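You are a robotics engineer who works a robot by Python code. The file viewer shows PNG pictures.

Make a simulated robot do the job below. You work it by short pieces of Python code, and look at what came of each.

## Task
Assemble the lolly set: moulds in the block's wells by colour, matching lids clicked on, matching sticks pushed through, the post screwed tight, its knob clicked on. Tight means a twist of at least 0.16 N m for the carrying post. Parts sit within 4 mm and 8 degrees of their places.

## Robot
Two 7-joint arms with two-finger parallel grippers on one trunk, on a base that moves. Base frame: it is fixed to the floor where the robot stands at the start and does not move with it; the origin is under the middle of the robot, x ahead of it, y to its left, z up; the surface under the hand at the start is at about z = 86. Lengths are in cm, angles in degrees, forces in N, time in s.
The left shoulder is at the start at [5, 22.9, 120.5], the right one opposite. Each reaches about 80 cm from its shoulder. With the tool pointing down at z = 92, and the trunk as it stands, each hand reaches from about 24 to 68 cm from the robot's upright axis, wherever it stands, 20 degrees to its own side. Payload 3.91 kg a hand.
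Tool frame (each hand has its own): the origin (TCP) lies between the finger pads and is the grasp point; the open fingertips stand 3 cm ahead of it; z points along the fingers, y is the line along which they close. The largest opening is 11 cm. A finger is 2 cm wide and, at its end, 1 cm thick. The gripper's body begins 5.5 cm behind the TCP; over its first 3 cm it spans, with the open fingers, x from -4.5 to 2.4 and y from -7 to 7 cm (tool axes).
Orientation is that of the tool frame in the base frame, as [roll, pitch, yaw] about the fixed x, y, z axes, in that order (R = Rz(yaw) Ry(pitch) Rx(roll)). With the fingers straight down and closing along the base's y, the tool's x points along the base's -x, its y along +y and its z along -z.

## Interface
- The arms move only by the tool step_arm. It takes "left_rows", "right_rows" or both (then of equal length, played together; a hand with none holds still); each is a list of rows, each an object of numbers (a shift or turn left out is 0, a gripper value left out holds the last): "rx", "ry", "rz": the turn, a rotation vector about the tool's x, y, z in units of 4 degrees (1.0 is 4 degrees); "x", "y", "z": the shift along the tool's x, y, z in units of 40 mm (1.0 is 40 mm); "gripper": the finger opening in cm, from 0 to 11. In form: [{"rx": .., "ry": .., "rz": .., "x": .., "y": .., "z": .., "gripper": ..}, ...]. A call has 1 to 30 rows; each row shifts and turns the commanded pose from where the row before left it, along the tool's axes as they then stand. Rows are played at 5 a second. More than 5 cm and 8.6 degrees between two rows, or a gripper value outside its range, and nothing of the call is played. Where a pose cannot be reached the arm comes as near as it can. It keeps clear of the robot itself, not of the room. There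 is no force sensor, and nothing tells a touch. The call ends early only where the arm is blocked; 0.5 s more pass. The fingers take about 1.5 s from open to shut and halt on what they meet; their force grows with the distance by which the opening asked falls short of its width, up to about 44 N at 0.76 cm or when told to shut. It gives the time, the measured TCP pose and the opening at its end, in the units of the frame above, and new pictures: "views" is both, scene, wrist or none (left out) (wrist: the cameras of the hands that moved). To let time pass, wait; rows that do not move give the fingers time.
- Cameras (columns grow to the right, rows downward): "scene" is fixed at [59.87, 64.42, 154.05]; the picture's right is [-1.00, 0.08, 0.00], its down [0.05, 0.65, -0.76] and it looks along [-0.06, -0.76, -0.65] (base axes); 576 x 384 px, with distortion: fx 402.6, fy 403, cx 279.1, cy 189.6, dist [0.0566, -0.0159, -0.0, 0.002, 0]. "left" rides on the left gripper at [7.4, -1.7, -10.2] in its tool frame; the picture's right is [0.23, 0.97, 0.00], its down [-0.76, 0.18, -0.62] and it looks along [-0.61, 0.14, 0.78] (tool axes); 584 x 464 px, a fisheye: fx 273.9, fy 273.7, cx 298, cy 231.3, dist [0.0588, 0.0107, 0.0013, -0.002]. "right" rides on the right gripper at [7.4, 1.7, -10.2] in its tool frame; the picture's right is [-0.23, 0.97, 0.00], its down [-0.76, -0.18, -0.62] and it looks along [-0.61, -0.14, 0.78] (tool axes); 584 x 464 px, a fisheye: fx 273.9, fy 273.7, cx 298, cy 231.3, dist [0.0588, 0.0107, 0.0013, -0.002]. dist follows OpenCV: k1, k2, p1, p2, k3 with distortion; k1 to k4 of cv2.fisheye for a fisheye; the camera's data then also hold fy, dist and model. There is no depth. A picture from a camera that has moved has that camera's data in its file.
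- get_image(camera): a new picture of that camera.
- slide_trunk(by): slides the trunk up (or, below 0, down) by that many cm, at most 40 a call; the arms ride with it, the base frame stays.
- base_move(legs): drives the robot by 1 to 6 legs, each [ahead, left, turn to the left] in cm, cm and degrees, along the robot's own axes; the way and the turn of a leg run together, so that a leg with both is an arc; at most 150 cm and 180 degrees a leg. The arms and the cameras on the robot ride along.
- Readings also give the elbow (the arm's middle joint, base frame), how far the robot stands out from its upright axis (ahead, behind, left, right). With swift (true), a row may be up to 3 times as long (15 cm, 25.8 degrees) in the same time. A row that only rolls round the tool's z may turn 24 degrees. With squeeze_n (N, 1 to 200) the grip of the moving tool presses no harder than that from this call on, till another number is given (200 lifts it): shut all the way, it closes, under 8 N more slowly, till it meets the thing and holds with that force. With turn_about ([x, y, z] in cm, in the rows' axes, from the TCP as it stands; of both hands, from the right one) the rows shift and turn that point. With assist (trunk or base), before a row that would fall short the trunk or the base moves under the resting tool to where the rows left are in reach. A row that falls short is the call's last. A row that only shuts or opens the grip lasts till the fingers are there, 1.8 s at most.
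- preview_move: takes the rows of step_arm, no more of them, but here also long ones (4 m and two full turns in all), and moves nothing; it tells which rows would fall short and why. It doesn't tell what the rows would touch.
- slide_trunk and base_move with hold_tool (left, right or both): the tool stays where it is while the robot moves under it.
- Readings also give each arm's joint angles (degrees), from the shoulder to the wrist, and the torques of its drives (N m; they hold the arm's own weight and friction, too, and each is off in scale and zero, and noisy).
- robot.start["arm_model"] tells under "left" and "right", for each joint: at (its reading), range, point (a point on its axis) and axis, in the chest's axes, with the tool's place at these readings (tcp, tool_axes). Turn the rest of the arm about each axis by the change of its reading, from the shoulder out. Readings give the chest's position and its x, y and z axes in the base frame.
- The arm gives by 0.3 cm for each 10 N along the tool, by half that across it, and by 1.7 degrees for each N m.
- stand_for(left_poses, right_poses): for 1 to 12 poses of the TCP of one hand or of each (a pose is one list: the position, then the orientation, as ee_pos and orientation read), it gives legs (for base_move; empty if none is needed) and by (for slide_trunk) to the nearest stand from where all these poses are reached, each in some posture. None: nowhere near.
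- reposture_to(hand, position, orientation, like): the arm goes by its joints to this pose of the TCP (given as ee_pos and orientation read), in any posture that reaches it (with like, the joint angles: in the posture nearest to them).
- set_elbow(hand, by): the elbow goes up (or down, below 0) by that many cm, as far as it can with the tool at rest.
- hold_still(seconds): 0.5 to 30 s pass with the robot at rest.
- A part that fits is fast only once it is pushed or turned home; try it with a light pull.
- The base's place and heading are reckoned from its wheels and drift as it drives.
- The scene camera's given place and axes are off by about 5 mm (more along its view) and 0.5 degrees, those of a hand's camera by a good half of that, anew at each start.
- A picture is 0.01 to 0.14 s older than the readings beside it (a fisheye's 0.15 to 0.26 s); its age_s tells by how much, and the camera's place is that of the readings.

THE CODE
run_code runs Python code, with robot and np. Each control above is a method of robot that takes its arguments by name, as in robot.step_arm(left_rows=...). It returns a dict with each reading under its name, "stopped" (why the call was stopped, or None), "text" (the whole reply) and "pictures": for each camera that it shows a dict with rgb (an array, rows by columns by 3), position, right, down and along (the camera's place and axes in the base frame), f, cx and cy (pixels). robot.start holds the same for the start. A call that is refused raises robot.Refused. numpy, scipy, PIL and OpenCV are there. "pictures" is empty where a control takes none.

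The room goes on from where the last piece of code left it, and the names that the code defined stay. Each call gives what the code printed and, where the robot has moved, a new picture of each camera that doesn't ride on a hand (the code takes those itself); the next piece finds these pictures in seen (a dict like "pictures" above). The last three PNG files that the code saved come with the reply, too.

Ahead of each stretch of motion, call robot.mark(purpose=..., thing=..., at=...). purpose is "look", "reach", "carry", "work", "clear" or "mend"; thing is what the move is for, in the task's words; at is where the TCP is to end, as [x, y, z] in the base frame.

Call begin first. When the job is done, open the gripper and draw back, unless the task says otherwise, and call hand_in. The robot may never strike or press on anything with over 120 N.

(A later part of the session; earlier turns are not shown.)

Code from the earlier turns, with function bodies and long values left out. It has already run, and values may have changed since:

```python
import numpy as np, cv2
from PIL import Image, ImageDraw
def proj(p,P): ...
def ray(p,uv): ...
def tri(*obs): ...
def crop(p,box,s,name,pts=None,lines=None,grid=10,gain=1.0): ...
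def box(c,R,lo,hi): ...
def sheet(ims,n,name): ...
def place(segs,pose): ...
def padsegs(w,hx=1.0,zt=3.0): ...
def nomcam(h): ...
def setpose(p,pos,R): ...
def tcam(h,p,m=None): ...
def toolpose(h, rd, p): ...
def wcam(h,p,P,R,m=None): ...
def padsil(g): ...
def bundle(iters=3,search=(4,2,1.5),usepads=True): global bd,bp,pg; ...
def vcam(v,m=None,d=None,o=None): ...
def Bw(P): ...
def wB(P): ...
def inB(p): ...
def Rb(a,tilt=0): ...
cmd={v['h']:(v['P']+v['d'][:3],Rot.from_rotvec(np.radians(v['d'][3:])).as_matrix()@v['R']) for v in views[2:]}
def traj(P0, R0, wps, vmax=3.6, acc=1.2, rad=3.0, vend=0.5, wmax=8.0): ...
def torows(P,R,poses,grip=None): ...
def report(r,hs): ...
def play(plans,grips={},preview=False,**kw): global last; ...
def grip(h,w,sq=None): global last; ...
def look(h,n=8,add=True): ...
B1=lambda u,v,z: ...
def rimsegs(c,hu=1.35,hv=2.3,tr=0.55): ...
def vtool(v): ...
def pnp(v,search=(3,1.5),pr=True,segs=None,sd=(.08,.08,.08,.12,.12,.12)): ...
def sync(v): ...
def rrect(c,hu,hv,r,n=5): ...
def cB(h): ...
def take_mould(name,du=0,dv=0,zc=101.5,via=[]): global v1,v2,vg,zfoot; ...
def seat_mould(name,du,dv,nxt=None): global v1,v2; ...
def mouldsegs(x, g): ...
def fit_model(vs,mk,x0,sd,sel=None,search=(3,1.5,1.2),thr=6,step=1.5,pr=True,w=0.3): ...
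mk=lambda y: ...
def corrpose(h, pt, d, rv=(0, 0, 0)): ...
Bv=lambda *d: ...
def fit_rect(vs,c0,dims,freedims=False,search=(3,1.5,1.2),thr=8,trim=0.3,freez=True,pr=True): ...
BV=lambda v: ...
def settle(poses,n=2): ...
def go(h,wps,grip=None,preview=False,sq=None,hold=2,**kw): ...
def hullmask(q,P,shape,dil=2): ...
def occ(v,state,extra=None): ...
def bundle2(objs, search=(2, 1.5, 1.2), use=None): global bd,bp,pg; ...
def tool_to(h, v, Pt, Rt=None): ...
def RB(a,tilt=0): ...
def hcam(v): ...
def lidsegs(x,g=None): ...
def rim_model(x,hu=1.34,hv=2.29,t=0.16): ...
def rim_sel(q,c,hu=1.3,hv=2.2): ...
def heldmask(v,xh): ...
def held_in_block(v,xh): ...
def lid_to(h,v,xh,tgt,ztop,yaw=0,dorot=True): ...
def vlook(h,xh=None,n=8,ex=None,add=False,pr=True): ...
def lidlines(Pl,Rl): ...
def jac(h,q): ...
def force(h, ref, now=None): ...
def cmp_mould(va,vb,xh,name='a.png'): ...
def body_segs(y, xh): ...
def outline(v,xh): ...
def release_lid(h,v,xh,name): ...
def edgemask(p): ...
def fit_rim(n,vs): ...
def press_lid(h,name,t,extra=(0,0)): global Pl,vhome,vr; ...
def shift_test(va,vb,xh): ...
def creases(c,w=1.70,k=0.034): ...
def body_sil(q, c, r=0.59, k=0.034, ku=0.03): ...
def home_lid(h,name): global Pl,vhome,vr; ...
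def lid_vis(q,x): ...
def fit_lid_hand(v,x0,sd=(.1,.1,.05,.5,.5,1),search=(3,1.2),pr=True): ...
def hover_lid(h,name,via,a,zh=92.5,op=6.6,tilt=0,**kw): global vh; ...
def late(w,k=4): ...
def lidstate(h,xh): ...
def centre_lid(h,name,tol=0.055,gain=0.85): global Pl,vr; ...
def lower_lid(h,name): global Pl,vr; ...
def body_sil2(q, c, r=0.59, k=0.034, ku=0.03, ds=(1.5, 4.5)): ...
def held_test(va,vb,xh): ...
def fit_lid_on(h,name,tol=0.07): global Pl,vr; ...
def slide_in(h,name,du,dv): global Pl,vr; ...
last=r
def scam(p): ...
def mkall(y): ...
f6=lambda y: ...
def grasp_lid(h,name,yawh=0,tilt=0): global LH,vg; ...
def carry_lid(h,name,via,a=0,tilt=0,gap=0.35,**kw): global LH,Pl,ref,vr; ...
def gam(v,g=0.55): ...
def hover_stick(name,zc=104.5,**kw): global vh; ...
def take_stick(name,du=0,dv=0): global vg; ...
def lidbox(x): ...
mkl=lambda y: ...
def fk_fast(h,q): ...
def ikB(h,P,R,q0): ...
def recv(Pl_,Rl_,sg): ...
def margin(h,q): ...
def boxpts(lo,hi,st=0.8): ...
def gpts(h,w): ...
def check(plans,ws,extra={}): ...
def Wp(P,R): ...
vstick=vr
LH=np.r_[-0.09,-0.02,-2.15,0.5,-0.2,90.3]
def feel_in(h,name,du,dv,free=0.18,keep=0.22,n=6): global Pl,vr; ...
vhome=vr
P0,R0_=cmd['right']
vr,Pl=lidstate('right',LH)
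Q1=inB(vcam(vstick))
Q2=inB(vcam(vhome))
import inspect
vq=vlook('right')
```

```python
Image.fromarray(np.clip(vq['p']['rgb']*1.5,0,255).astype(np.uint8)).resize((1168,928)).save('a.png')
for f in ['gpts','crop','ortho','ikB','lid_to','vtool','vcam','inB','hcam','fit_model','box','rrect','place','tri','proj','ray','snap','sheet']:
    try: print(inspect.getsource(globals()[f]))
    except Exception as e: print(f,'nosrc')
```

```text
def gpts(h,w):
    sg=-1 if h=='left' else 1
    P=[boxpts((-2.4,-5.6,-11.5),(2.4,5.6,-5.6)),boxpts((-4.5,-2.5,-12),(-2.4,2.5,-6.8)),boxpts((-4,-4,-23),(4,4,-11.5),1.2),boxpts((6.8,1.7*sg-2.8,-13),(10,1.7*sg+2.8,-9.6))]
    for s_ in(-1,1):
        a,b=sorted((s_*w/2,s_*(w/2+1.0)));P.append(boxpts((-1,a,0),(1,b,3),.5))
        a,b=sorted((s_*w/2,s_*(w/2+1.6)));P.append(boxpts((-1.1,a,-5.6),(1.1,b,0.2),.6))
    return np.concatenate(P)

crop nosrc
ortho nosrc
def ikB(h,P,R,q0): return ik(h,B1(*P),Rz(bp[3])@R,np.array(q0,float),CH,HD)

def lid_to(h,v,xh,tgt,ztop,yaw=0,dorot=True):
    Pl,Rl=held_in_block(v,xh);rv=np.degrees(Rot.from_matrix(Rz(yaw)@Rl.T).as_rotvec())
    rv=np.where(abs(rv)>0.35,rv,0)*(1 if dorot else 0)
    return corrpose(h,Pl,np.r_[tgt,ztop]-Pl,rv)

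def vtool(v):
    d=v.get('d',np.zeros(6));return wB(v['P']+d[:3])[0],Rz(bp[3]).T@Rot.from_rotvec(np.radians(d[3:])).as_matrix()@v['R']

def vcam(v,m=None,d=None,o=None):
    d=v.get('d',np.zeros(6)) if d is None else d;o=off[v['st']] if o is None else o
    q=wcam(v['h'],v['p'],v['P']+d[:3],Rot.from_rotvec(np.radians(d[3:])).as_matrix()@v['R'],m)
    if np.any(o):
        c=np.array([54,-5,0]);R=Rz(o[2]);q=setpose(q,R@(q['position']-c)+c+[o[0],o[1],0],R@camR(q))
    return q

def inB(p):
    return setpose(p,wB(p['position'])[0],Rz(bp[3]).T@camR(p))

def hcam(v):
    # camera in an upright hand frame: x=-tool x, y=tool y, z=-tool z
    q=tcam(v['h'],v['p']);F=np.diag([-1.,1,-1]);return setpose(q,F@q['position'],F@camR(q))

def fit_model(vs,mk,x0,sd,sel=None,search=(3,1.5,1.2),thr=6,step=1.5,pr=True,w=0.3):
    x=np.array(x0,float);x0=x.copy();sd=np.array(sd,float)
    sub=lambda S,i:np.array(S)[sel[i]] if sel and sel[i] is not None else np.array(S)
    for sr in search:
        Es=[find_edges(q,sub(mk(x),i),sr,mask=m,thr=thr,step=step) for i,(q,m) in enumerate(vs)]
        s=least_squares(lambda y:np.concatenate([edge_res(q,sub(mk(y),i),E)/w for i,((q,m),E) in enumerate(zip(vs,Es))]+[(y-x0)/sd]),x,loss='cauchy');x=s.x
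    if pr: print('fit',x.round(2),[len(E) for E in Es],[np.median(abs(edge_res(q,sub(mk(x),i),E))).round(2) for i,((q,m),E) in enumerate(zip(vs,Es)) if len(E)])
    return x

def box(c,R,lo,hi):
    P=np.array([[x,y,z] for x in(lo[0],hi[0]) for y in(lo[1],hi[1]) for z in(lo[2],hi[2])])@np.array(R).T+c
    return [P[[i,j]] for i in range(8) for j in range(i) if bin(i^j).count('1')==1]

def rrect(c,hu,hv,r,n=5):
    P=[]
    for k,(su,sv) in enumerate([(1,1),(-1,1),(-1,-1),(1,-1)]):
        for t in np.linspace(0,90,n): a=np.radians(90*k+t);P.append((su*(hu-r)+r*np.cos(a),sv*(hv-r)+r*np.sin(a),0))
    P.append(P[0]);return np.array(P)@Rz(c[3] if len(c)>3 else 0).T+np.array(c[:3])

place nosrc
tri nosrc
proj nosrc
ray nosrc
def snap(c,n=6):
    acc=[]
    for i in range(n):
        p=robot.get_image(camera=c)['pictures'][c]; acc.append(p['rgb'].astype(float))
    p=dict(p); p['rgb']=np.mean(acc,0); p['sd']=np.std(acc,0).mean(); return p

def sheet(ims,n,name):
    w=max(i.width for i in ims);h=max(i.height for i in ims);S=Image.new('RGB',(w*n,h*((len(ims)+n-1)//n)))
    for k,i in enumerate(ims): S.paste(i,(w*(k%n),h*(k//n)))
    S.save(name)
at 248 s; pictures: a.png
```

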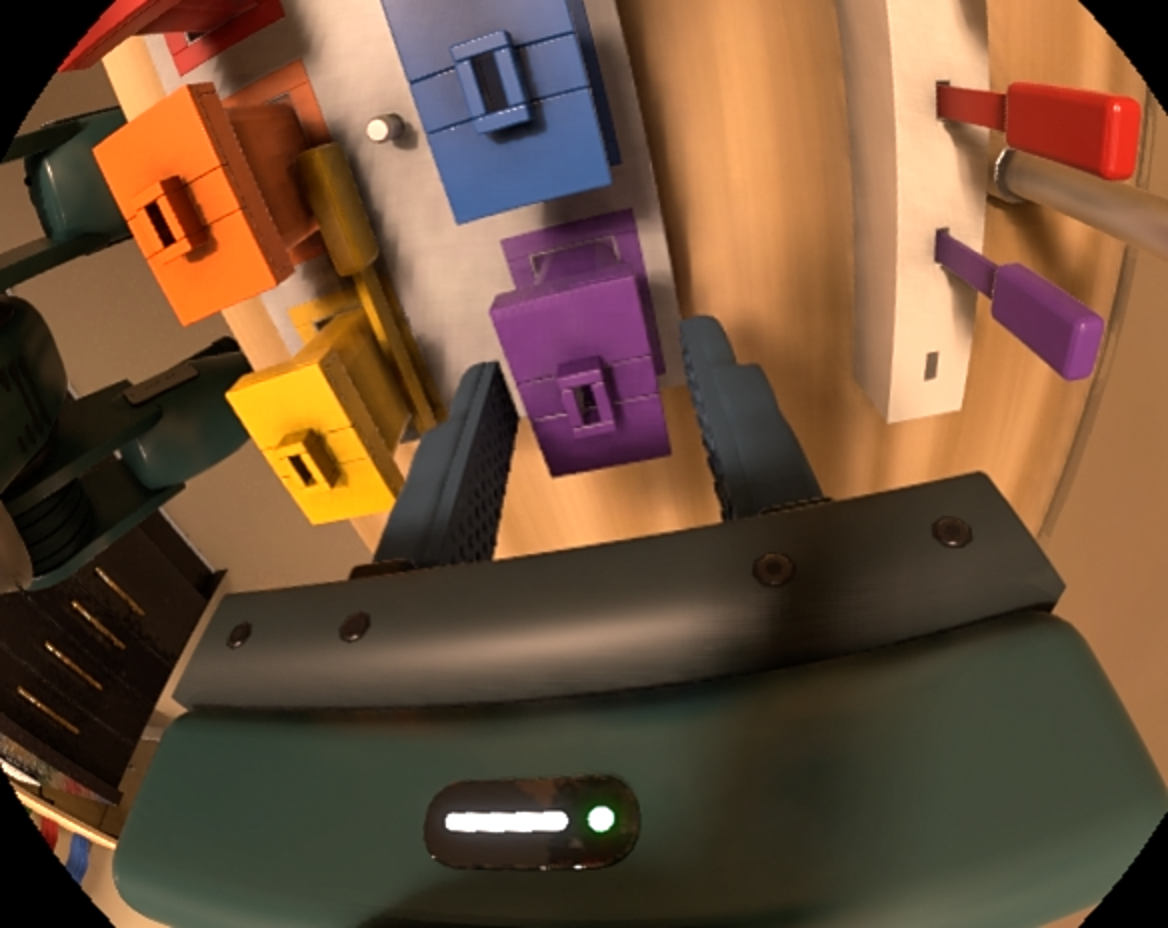

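```python
m=cB('right')
Rs_=Rb(-93,15)
wps=[(B1(m[0],m[1]-1.0,99.3),None),(B1(2.5,-13.5,99.3),None),(B1(-2.5,-13.6,97.5),Rs_),(B1(-2.5,-12.85,95.1),Rs_)]
pl=traj(*cmd['right'],wps,rad=1.8,vmax=2.8)
check({'right':pl},{'right':4.7,'left':7})
for P,R in pl: print(wB(P)[0].round(1),end=' ')
go('right',wps,rad=1.8,vmax=2.8,preview=True)
q=last['left_joint angles']
for el in (10,20,30,40):
    z=np.array([0,-np.cos(np.radians(el)),-np.sin(np.radians(el))]);y=np.array([-1.,0,0]);R=np.c_[np.cross(y,z),y,z]
    P=np.array([-2,-11.5,100.5])-11.7*z
    print(el,P.round(1),ikB('left',P,R,q))
```

```text
rows 8 lowest {'right': 91.9, 'left': 107.0} hands apart 5.35
[ 4.2 -7.9 98. ] [ 4.  -9.2 99.2] [  3.1 -11.7  99.3] [  1.6 -13.4  99. ] [ -0.9 -13.6  98.1] [ -2.4 -13.4  96.9] [ -2.5 -13.   95.6] [ -2.5 -12.9  95.1] 10 every row is in reach
10 [ -2.    0.  102.5] (array([  37.74594504,   84.04774999,  -68.0062399 ,  127.49915045,
         -1.84722879,   24.53756638, -117.49762663]), np.float64(0.00022166060087936053))
20 [ -2.   -0.5 104.5] (array([ 50.03931344,  85.40906703, -70.48204914, 132.23623029,
       -38.03007106,  21.91583779, -74.34441775]), np.float64(0.0006116504095373526))
30 [ -2.   -1.4 106.4] (array([ 56.78977313,  82.51447558, -66.02115225, 134.86013178,
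       -68.46400213,  31.54688864, -36.17411852]), np.float64(0.0009419727657240065))
40 [ -2.   -2.5 108. ] (array([ 63.6841244 ,  75.43731506, -62.1400059 , 135.0799308 ,
       -80.58243618,  47.41346591, -16.10529378]), np.float64(0.0008062939072821909))
at 248 s; pictures: scene
```

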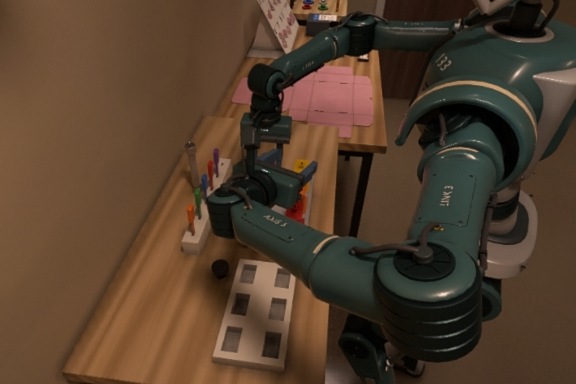

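```python
robot.mark(purpose='mend',thing='yellow stick',at=B1(-2.5,-11.6,93.2).round(1).tolist())
go('right',wps,rad=1.8,vmax=2.8,grip=late(1.7,3))
vy=vlook('right')
c=inB(vcam(vy))
Image.fromarray(np.clip(vy['p']['rgb']*1.5,0,255).astype(np.uint8)).resize((1168,928)).save('a.png')
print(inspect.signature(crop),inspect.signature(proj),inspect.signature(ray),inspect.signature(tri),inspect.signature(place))
```

```text
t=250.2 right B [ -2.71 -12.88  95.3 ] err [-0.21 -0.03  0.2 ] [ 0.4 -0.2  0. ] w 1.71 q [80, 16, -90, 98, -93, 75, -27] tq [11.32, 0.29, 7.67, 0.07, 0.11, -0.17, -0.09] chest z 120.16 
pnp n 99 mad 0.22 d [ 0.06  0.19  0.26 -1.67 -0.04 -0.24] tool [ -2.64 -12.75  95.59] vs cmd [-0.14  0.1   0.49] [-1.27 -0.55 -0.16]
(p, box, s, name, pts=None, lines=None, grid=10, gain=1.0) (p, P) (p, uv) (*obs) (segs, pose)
at 250 s; pictures: scene, a.png
```

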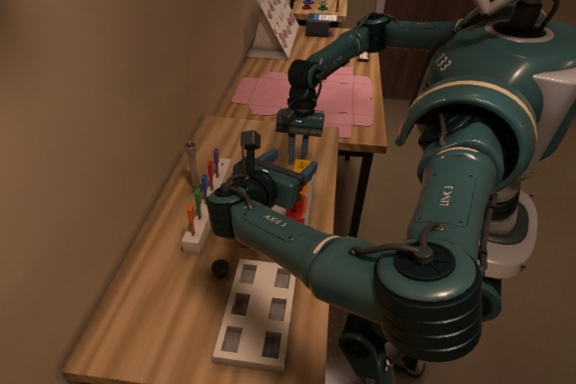

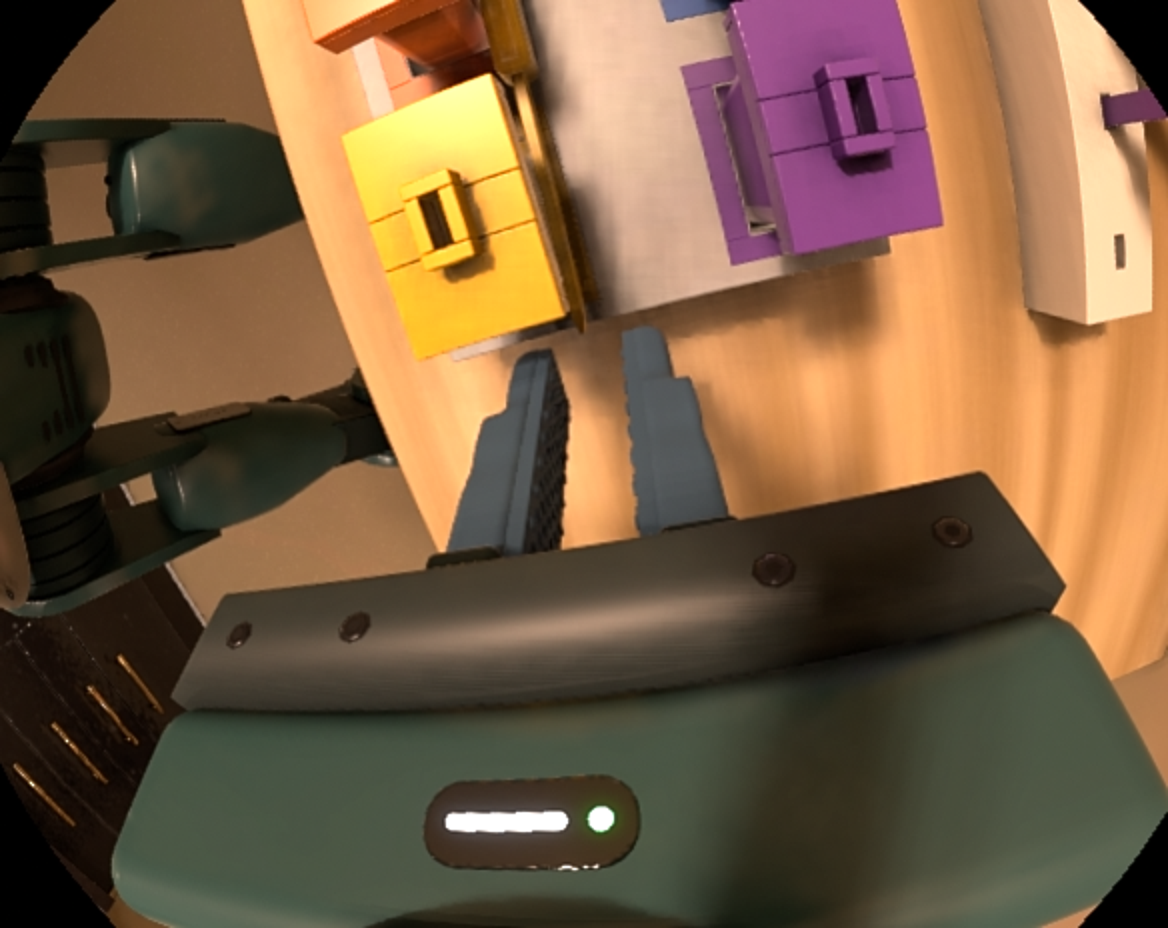

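```python
def fingers(P,R,w):
    L=[]
    for s_ in(-1,1):
        a,b=sorted((s_*w/2,s_*(w/2+1.0)));L+=box(P,R,(-.95,a,0.2),(.95,b,2.96))
    return L
def dens(L,n=8): return [np.linspace(s[0],s[1],n) if len(s)==2 else s for s in L]
v0=dict(vy);v0['d']=np.zeros(6)
for nm,v in (('a.png',vy),('b.png',v0)):
    c=inB(vcam(v));P,R=vtool(v)
    L=dens(fingers(P,R,1.7))+[rrect((0,0,90),7.1,11.2,.01),rrect((-4.2,-7.5,95.35),1.74,2.65,.01),rrect((4.2,-7.5,95.35),1.74,2.65,.01),np.linspace((-2.33,-4,91.4),(-2.59,-11.15,90.6),9)]
    L=[np.concatenate([np.linspace(l[i],l[i+1],6) for i in range(len(l)-1)]) for l in L]
    crop(c,(200,60,400,230),6,nm,lines=L,gain=1.6)
crop(c,(250,120,350,200),12,'c.png',gain=2.2)
```

```text
at 250 s; pictures: a.png, b.png, c.png
```

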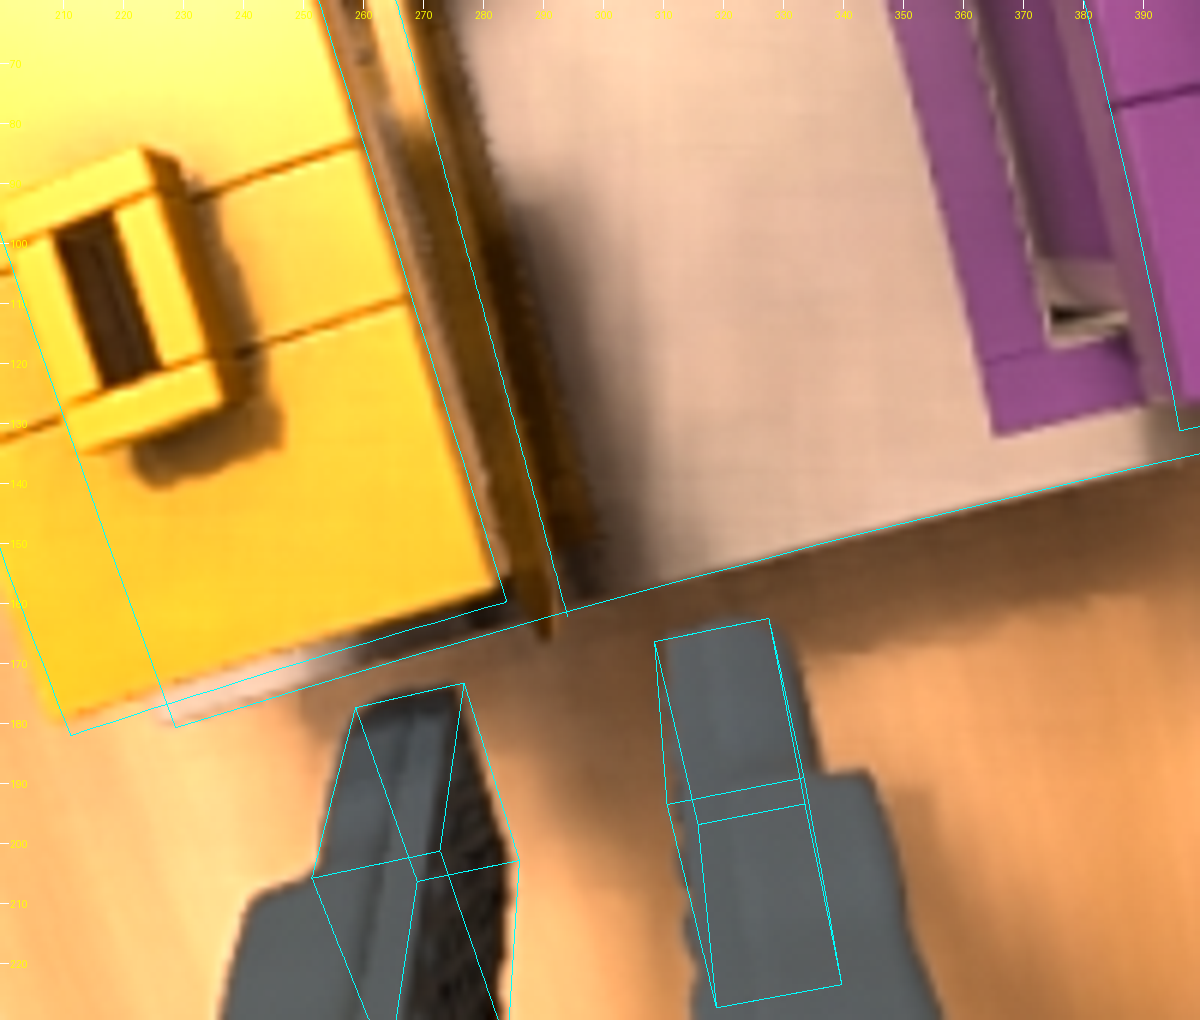

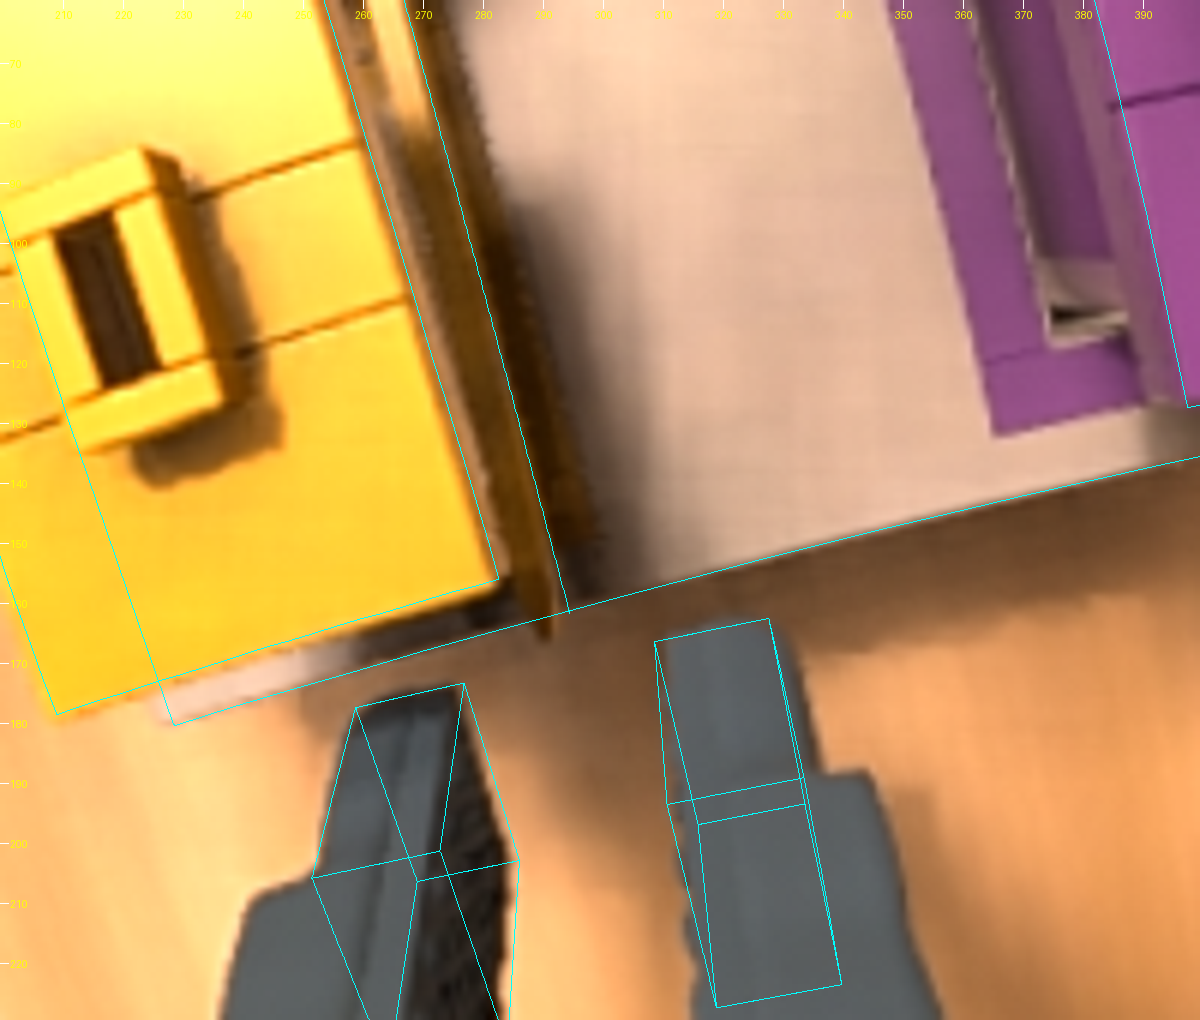

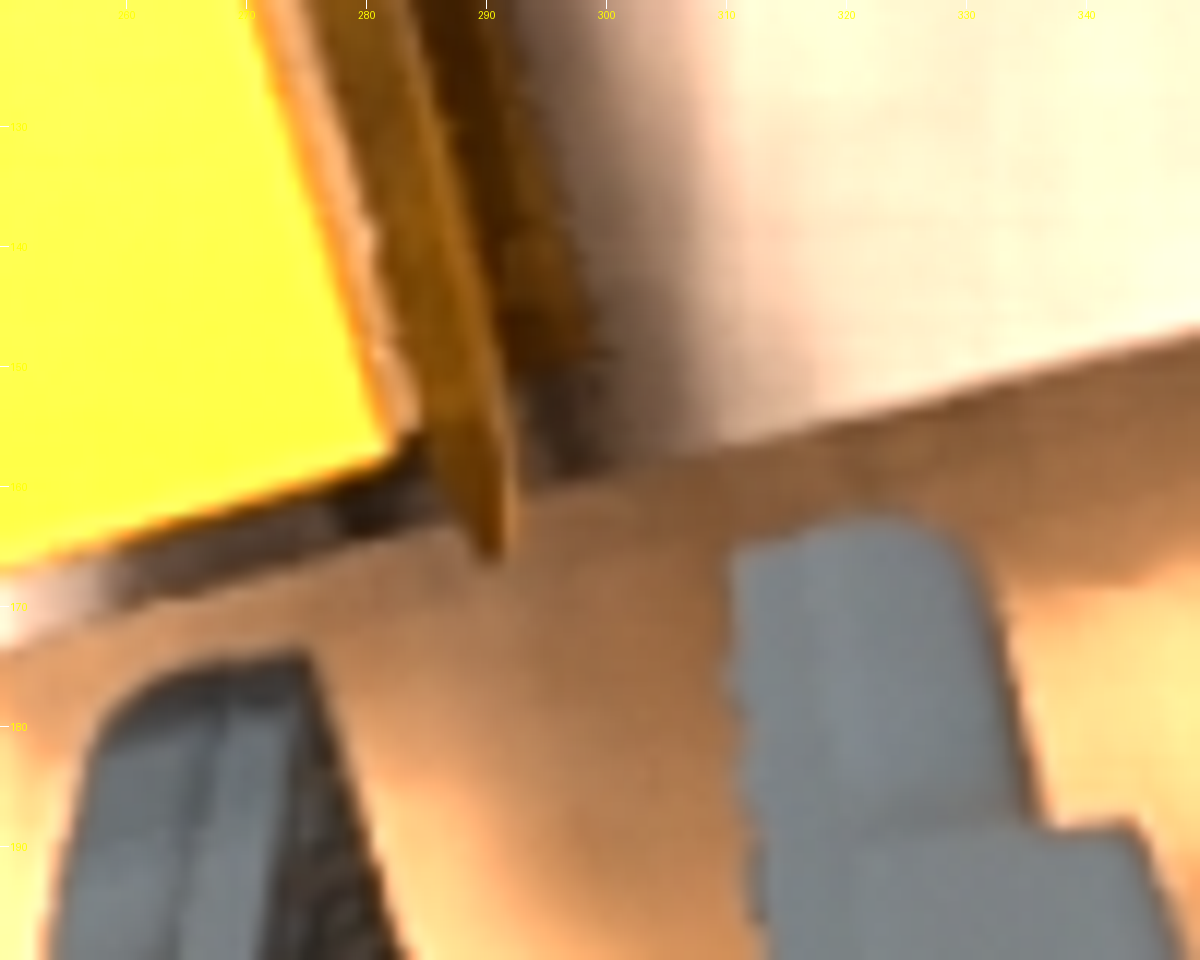

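```python
c=inB(vcam(v0))
def onz(c,uv,z):
    r=ray(c,uv);r=np.array(r).ravel()[-3:] if not isinstance(r,tuple) else np.array(r[1]).ravel();o=c['position'];return o+r*(z-o[2])/r[2]
print(c['position'].round(2),vtool(v0)[0].round(2))
for uv,z in (((290.3,166),90.5),((287.5,152),91.0),((279,120),91.1),((263,62),91.3)): print(uv,onz(c,uv,z).round(2))
cq=dict(vq);cq['d']=np.zeros(6);cq=inB(vcam(cq))
def D(L): return [np.concatenate([np.linspace(l[i],l[i+1],6) for i in range(len(l)-1)]) for l in L]
Pg=np.array([-2.66,-11.66,93.16])
L=D(fingers(Pg,RB(-93,15),1.7))
crop(cq,(130,60,260,250),6,'a.png',gain=2.2,lines=L,pts=[onz(c,(290.3,166),90.5)])
crop(c,(230,100,350,200),9,'b.png',gain=1.8,lines=L)
for f in ['mouldsegs','mould','msegs']:
    if f in globals(): print(f)
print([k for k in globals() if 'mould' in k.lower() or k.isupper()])
```

```text
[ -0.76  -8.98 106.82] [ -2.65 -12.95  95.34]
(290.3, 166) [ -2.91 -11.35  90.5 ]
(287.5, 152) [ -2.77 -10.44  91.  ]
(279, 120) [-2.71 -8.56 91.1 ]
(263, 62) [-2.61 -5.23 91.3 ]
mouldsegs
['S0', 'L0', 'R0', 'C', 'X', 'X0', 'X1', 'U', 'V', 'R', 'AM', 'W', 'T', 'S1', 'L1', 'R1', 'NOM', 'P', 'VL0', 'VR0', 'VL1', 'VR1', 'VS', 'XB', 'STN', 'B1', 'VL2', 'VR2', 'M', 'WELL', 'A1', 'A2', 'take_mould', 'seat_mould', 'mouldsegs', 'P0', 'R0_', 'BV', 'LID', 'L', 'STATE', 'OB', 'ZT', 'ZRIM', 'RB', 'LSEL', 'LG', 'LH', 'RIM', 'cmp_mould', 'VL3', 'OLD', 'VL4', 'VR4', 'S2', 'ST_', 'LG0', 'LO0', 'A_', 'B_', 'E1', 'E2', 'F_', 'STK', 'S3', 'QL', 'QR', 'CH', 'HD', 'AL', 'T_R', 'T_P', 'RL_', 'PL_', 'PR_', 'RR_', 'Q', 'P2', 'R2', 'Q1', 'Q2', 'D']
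at 250 s; pictures: a.png, b.png
```

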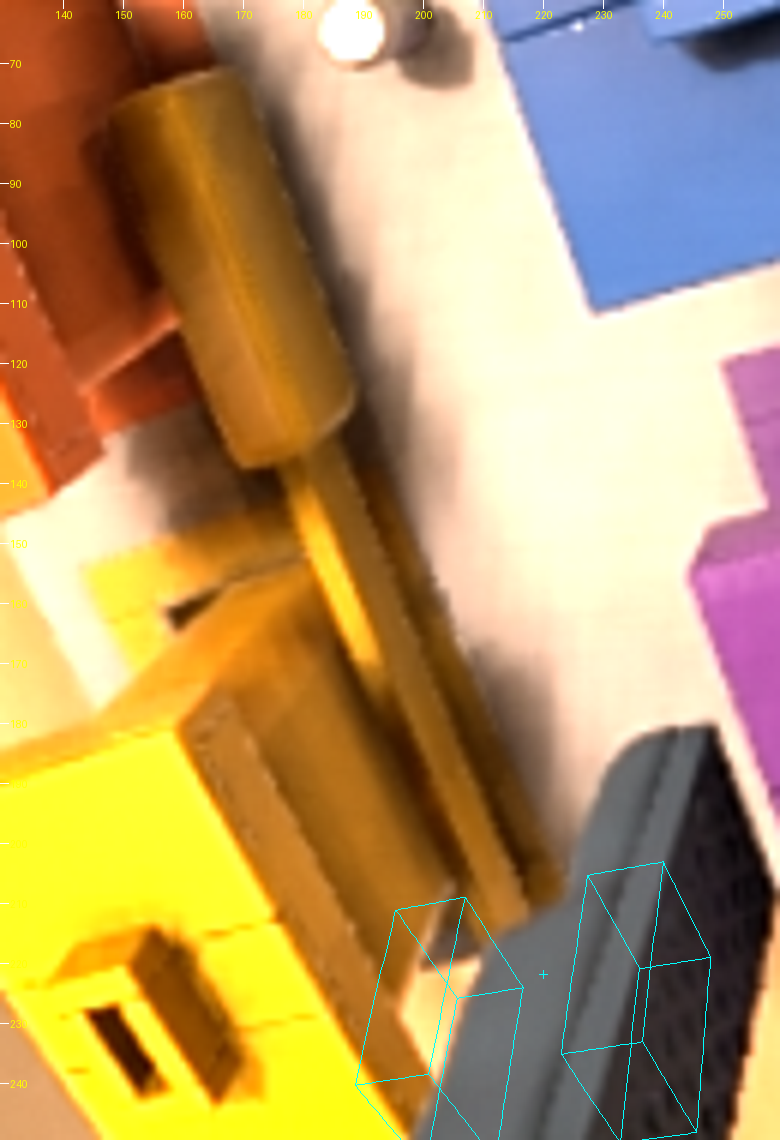

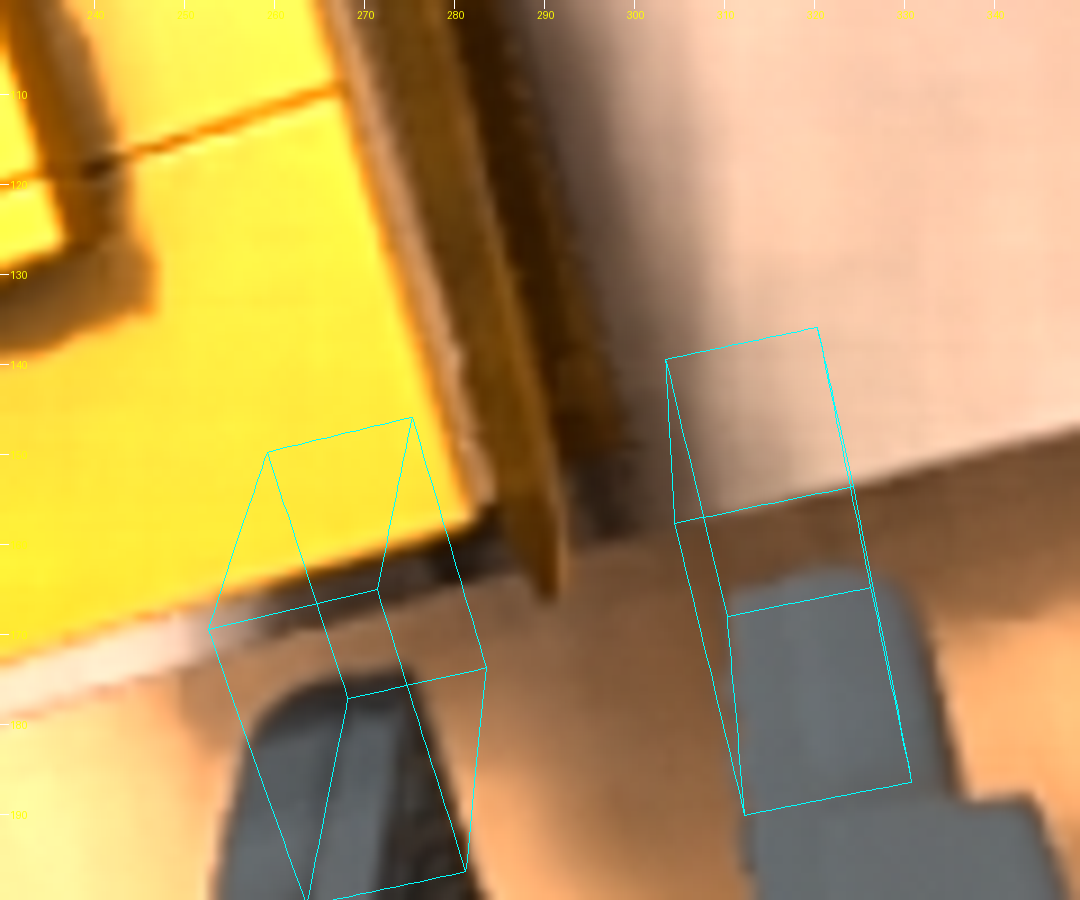

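```python
print(onz(cq,(205.5,207),90.0).round(2), onz(cq,(157.5,161.5),90.0).round(2),onz(cq,(180,154),90.0).round(2))
print(onz(c,(374.5,115),90.0).round(2),onz(c,(365,132),90.0).round(2),onz(c,(372,103),90.0).round(2))
```

```text
[ -3.76 -10.02  90.  ] [-5.76 -5.36 90.  ] [-3.77 -5.36 90.  ]
[ 2.73 -9.66 90.  ] [  1.94 -10.53  90.  ] [ 2.75 -8.93 90.  ]
at 250 s; pictures: none, as the robot has not moved
```

```python
ref=last
go('right',[(B1(-2.6,-11.65,93.1),None)],vmax=1.0,acc=0.5,vend=0.25,hold=1)
print('F',force('right',ref))
vy2=look('right');c=inB(vcam(vy2));P,R=vtool(vy2);print(P.round(2),'front corner',(P+R@[.95,0,2.96]).round(2))
crop(c,(220,90,370,230),8,'a.png',gain=2.0,lines=D([rrect((0,0,90),7.1,11.2,.01),rrect((-4.2,-7.5,95.35),1.74,2.65,.01)]))
```

```text
t=251.5 right B [ -2.59 -11.6   93.27] err [0.01 0.05 0.17] [ 0.4 -0.   0.4] w 1.71 q [78, 14, -92, 96, -96, 73, -26] tq [11.24, -1.08, 7.52, 0.28, -0.06, -0.27, -0.05] chest z 120.16 
F [-0.5 -1.3  1. ]
[ -2.58 -11.66  93.27] front corner [-2.5  -9.96 90.66]
at 252 s; pictures: scene, a.png
```

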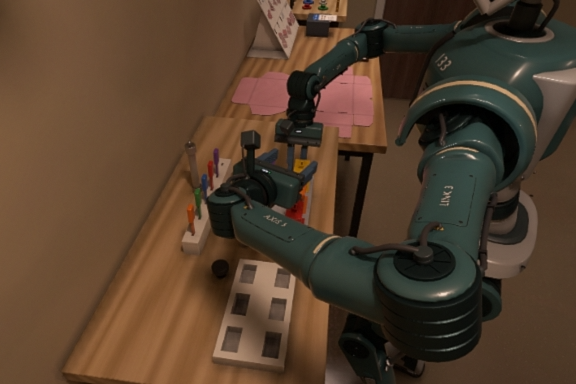

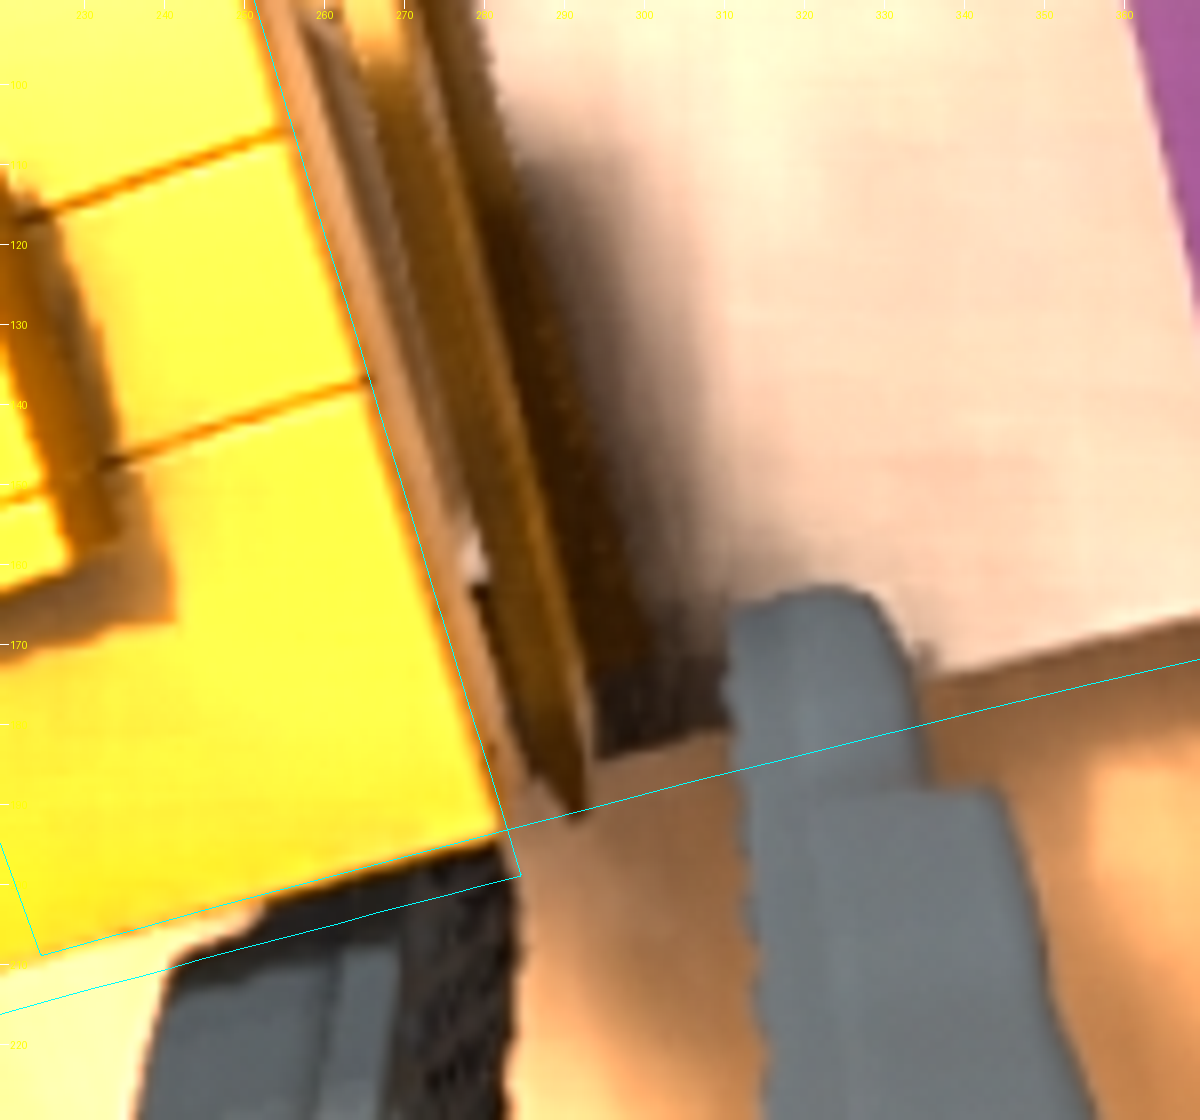

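```python
vy2=look('right');c=inB(vcam(vy2));P,R=vtool(vy2);print(P.round(2),'front corner',(P+R@[.95,0,2.96]).round(2),vy2['p'].get('age_s'))
crop(c,(220,90,370,230),8,'a.png',gain=2.0,lines=D([rrect((0,0,90),7.1,11.2,.01),rrect((-4.2,-7.5,95.35),1.74,2.65,.01)]+fingers(P,R,1.7)))
```

```text
[ -2.58 -11.66  93.27] front corner [-2.5  -9.96 90.66] 0.224
at 252 s; pictures: a.png
```

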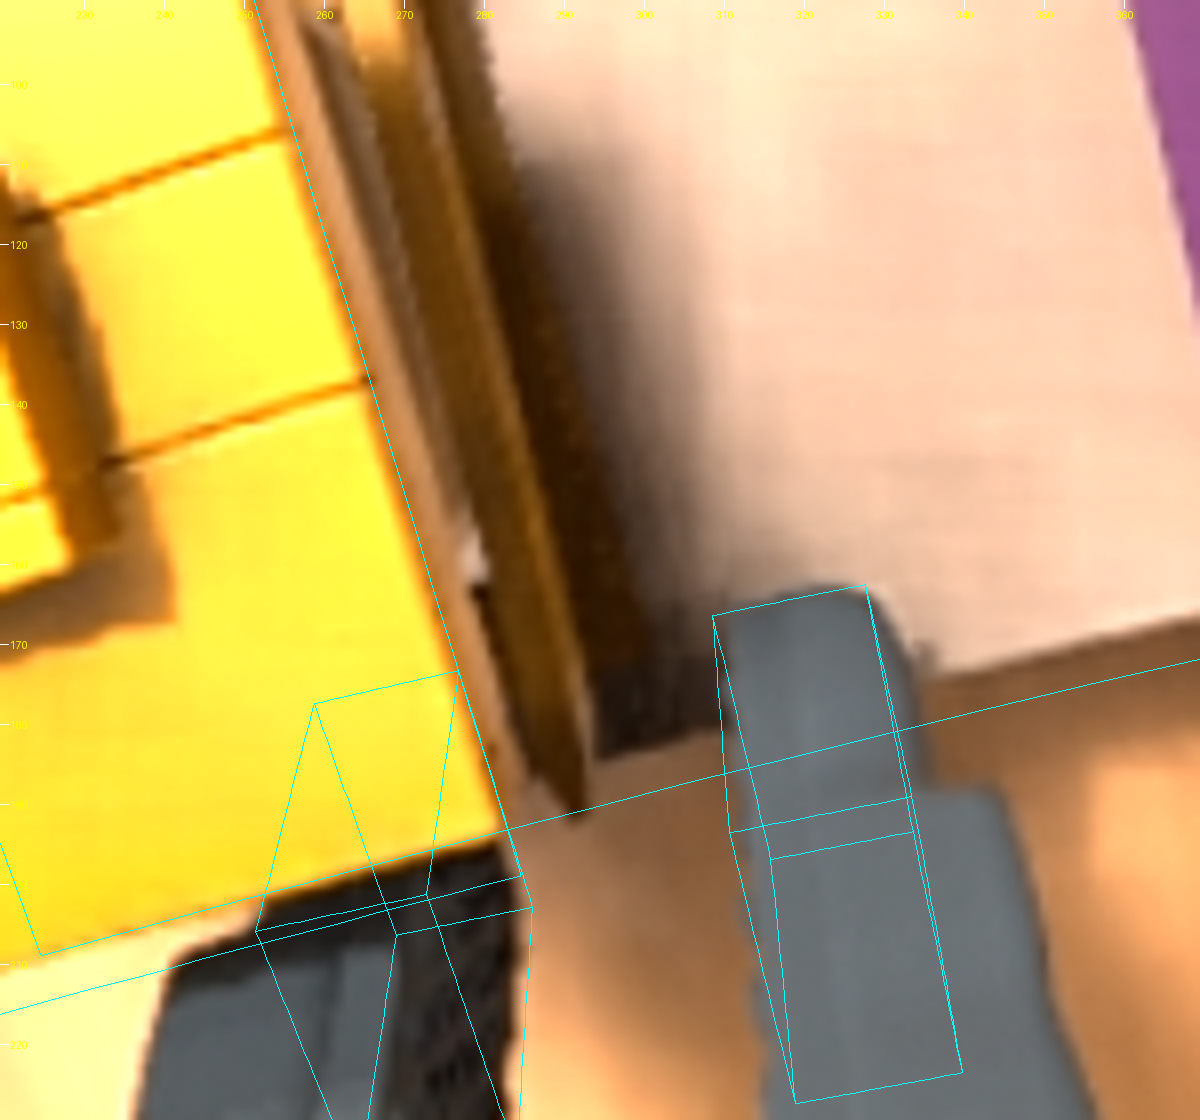

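```python
grip('right',0,sq=35)
vy3=look('right');c=inB(vcam(vy3));P,R=vtool(vy3);print(P.round(2),'F',force('right',ref))
crop(c,(170,0,390,240),5,'a.png',gain=1.8,lines=D([rrect((0,0,90),7.1,11.2,.01),rrect((-4.2,-7.5,95.35),1.74,2.65,.01)]))
```

```text
t=252.5 right B [ -2.59 -11.61  93.26] err [0.01 0.04 0.16] [ 0.3 -0.   0.2] w 0.18 q [78, 14, -92, 96, -96, 73, -26] tq [11.58, -0.64, 7.58, 0.22, 0.08, -0.22, -0.01] chest z 120.16 
[ -2.58 -11.67  93.26] F [-0.1 -0.7  0.3]
at 253 s; pictures: scene, a.png
```

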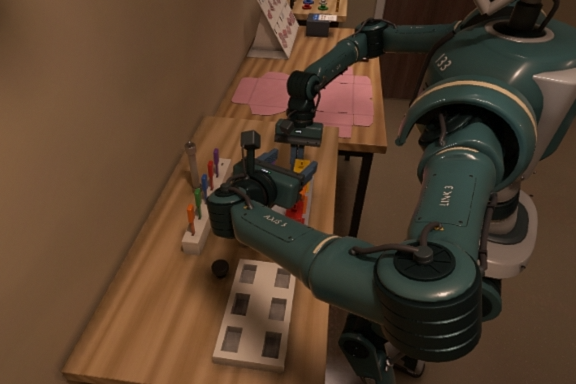

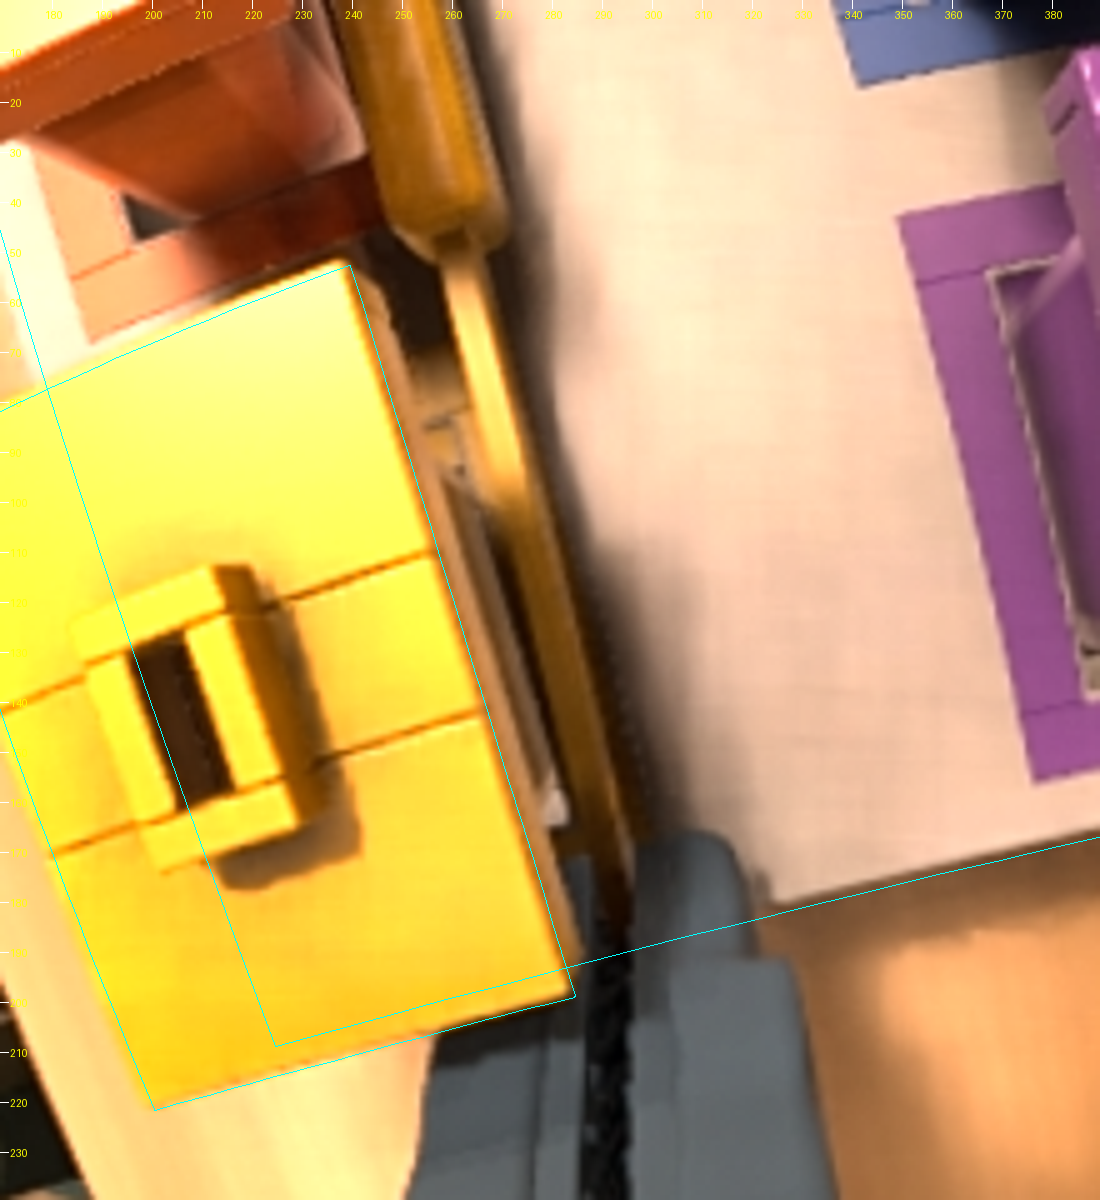

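```python
robot.mark(purpose='mend',thing='yellow stick',at=B1(-0.8,-13,95).round(1).tolist())
go('right',[(B1(-2.3,-11.8,93.6),None),(B1(-0.9,-12.8,94.0),None),(B1(-0.8,-13.0,95.2),None)],vmax=0.9,acc=0.4,vend=0.3,rad=0.6)
vy4=look('right');c=inB(vcam(vy4));P,R=vtool(vy4);print(P.round(2),'F',force('right',ref))
crop(c,(170,0,390,240),5,'a.png',gain=1.6,lines=D([rrect((0,0,90),7.1,11.2,.01),rrect((-4.2,-7.5,95.35),1.74,2.65,.01)]))
```

```text
t=254.2 right B [ -0.69 -13.17  95.31] err [ 0.11 -0.17  0.11] [ 0.3 -0.   0.2] w 0.18 q [80, 15, -90, 93, -92, 75, -30] tq [11.08, -0.42, 7.65, 0.24, 0.06, -0.29, -0.02] chest z 120.16 
[ -0.72 -13.18  95.3 ] F [-0.3 -1.   0.6]
at 254 s; pictures: scene, a.png
```

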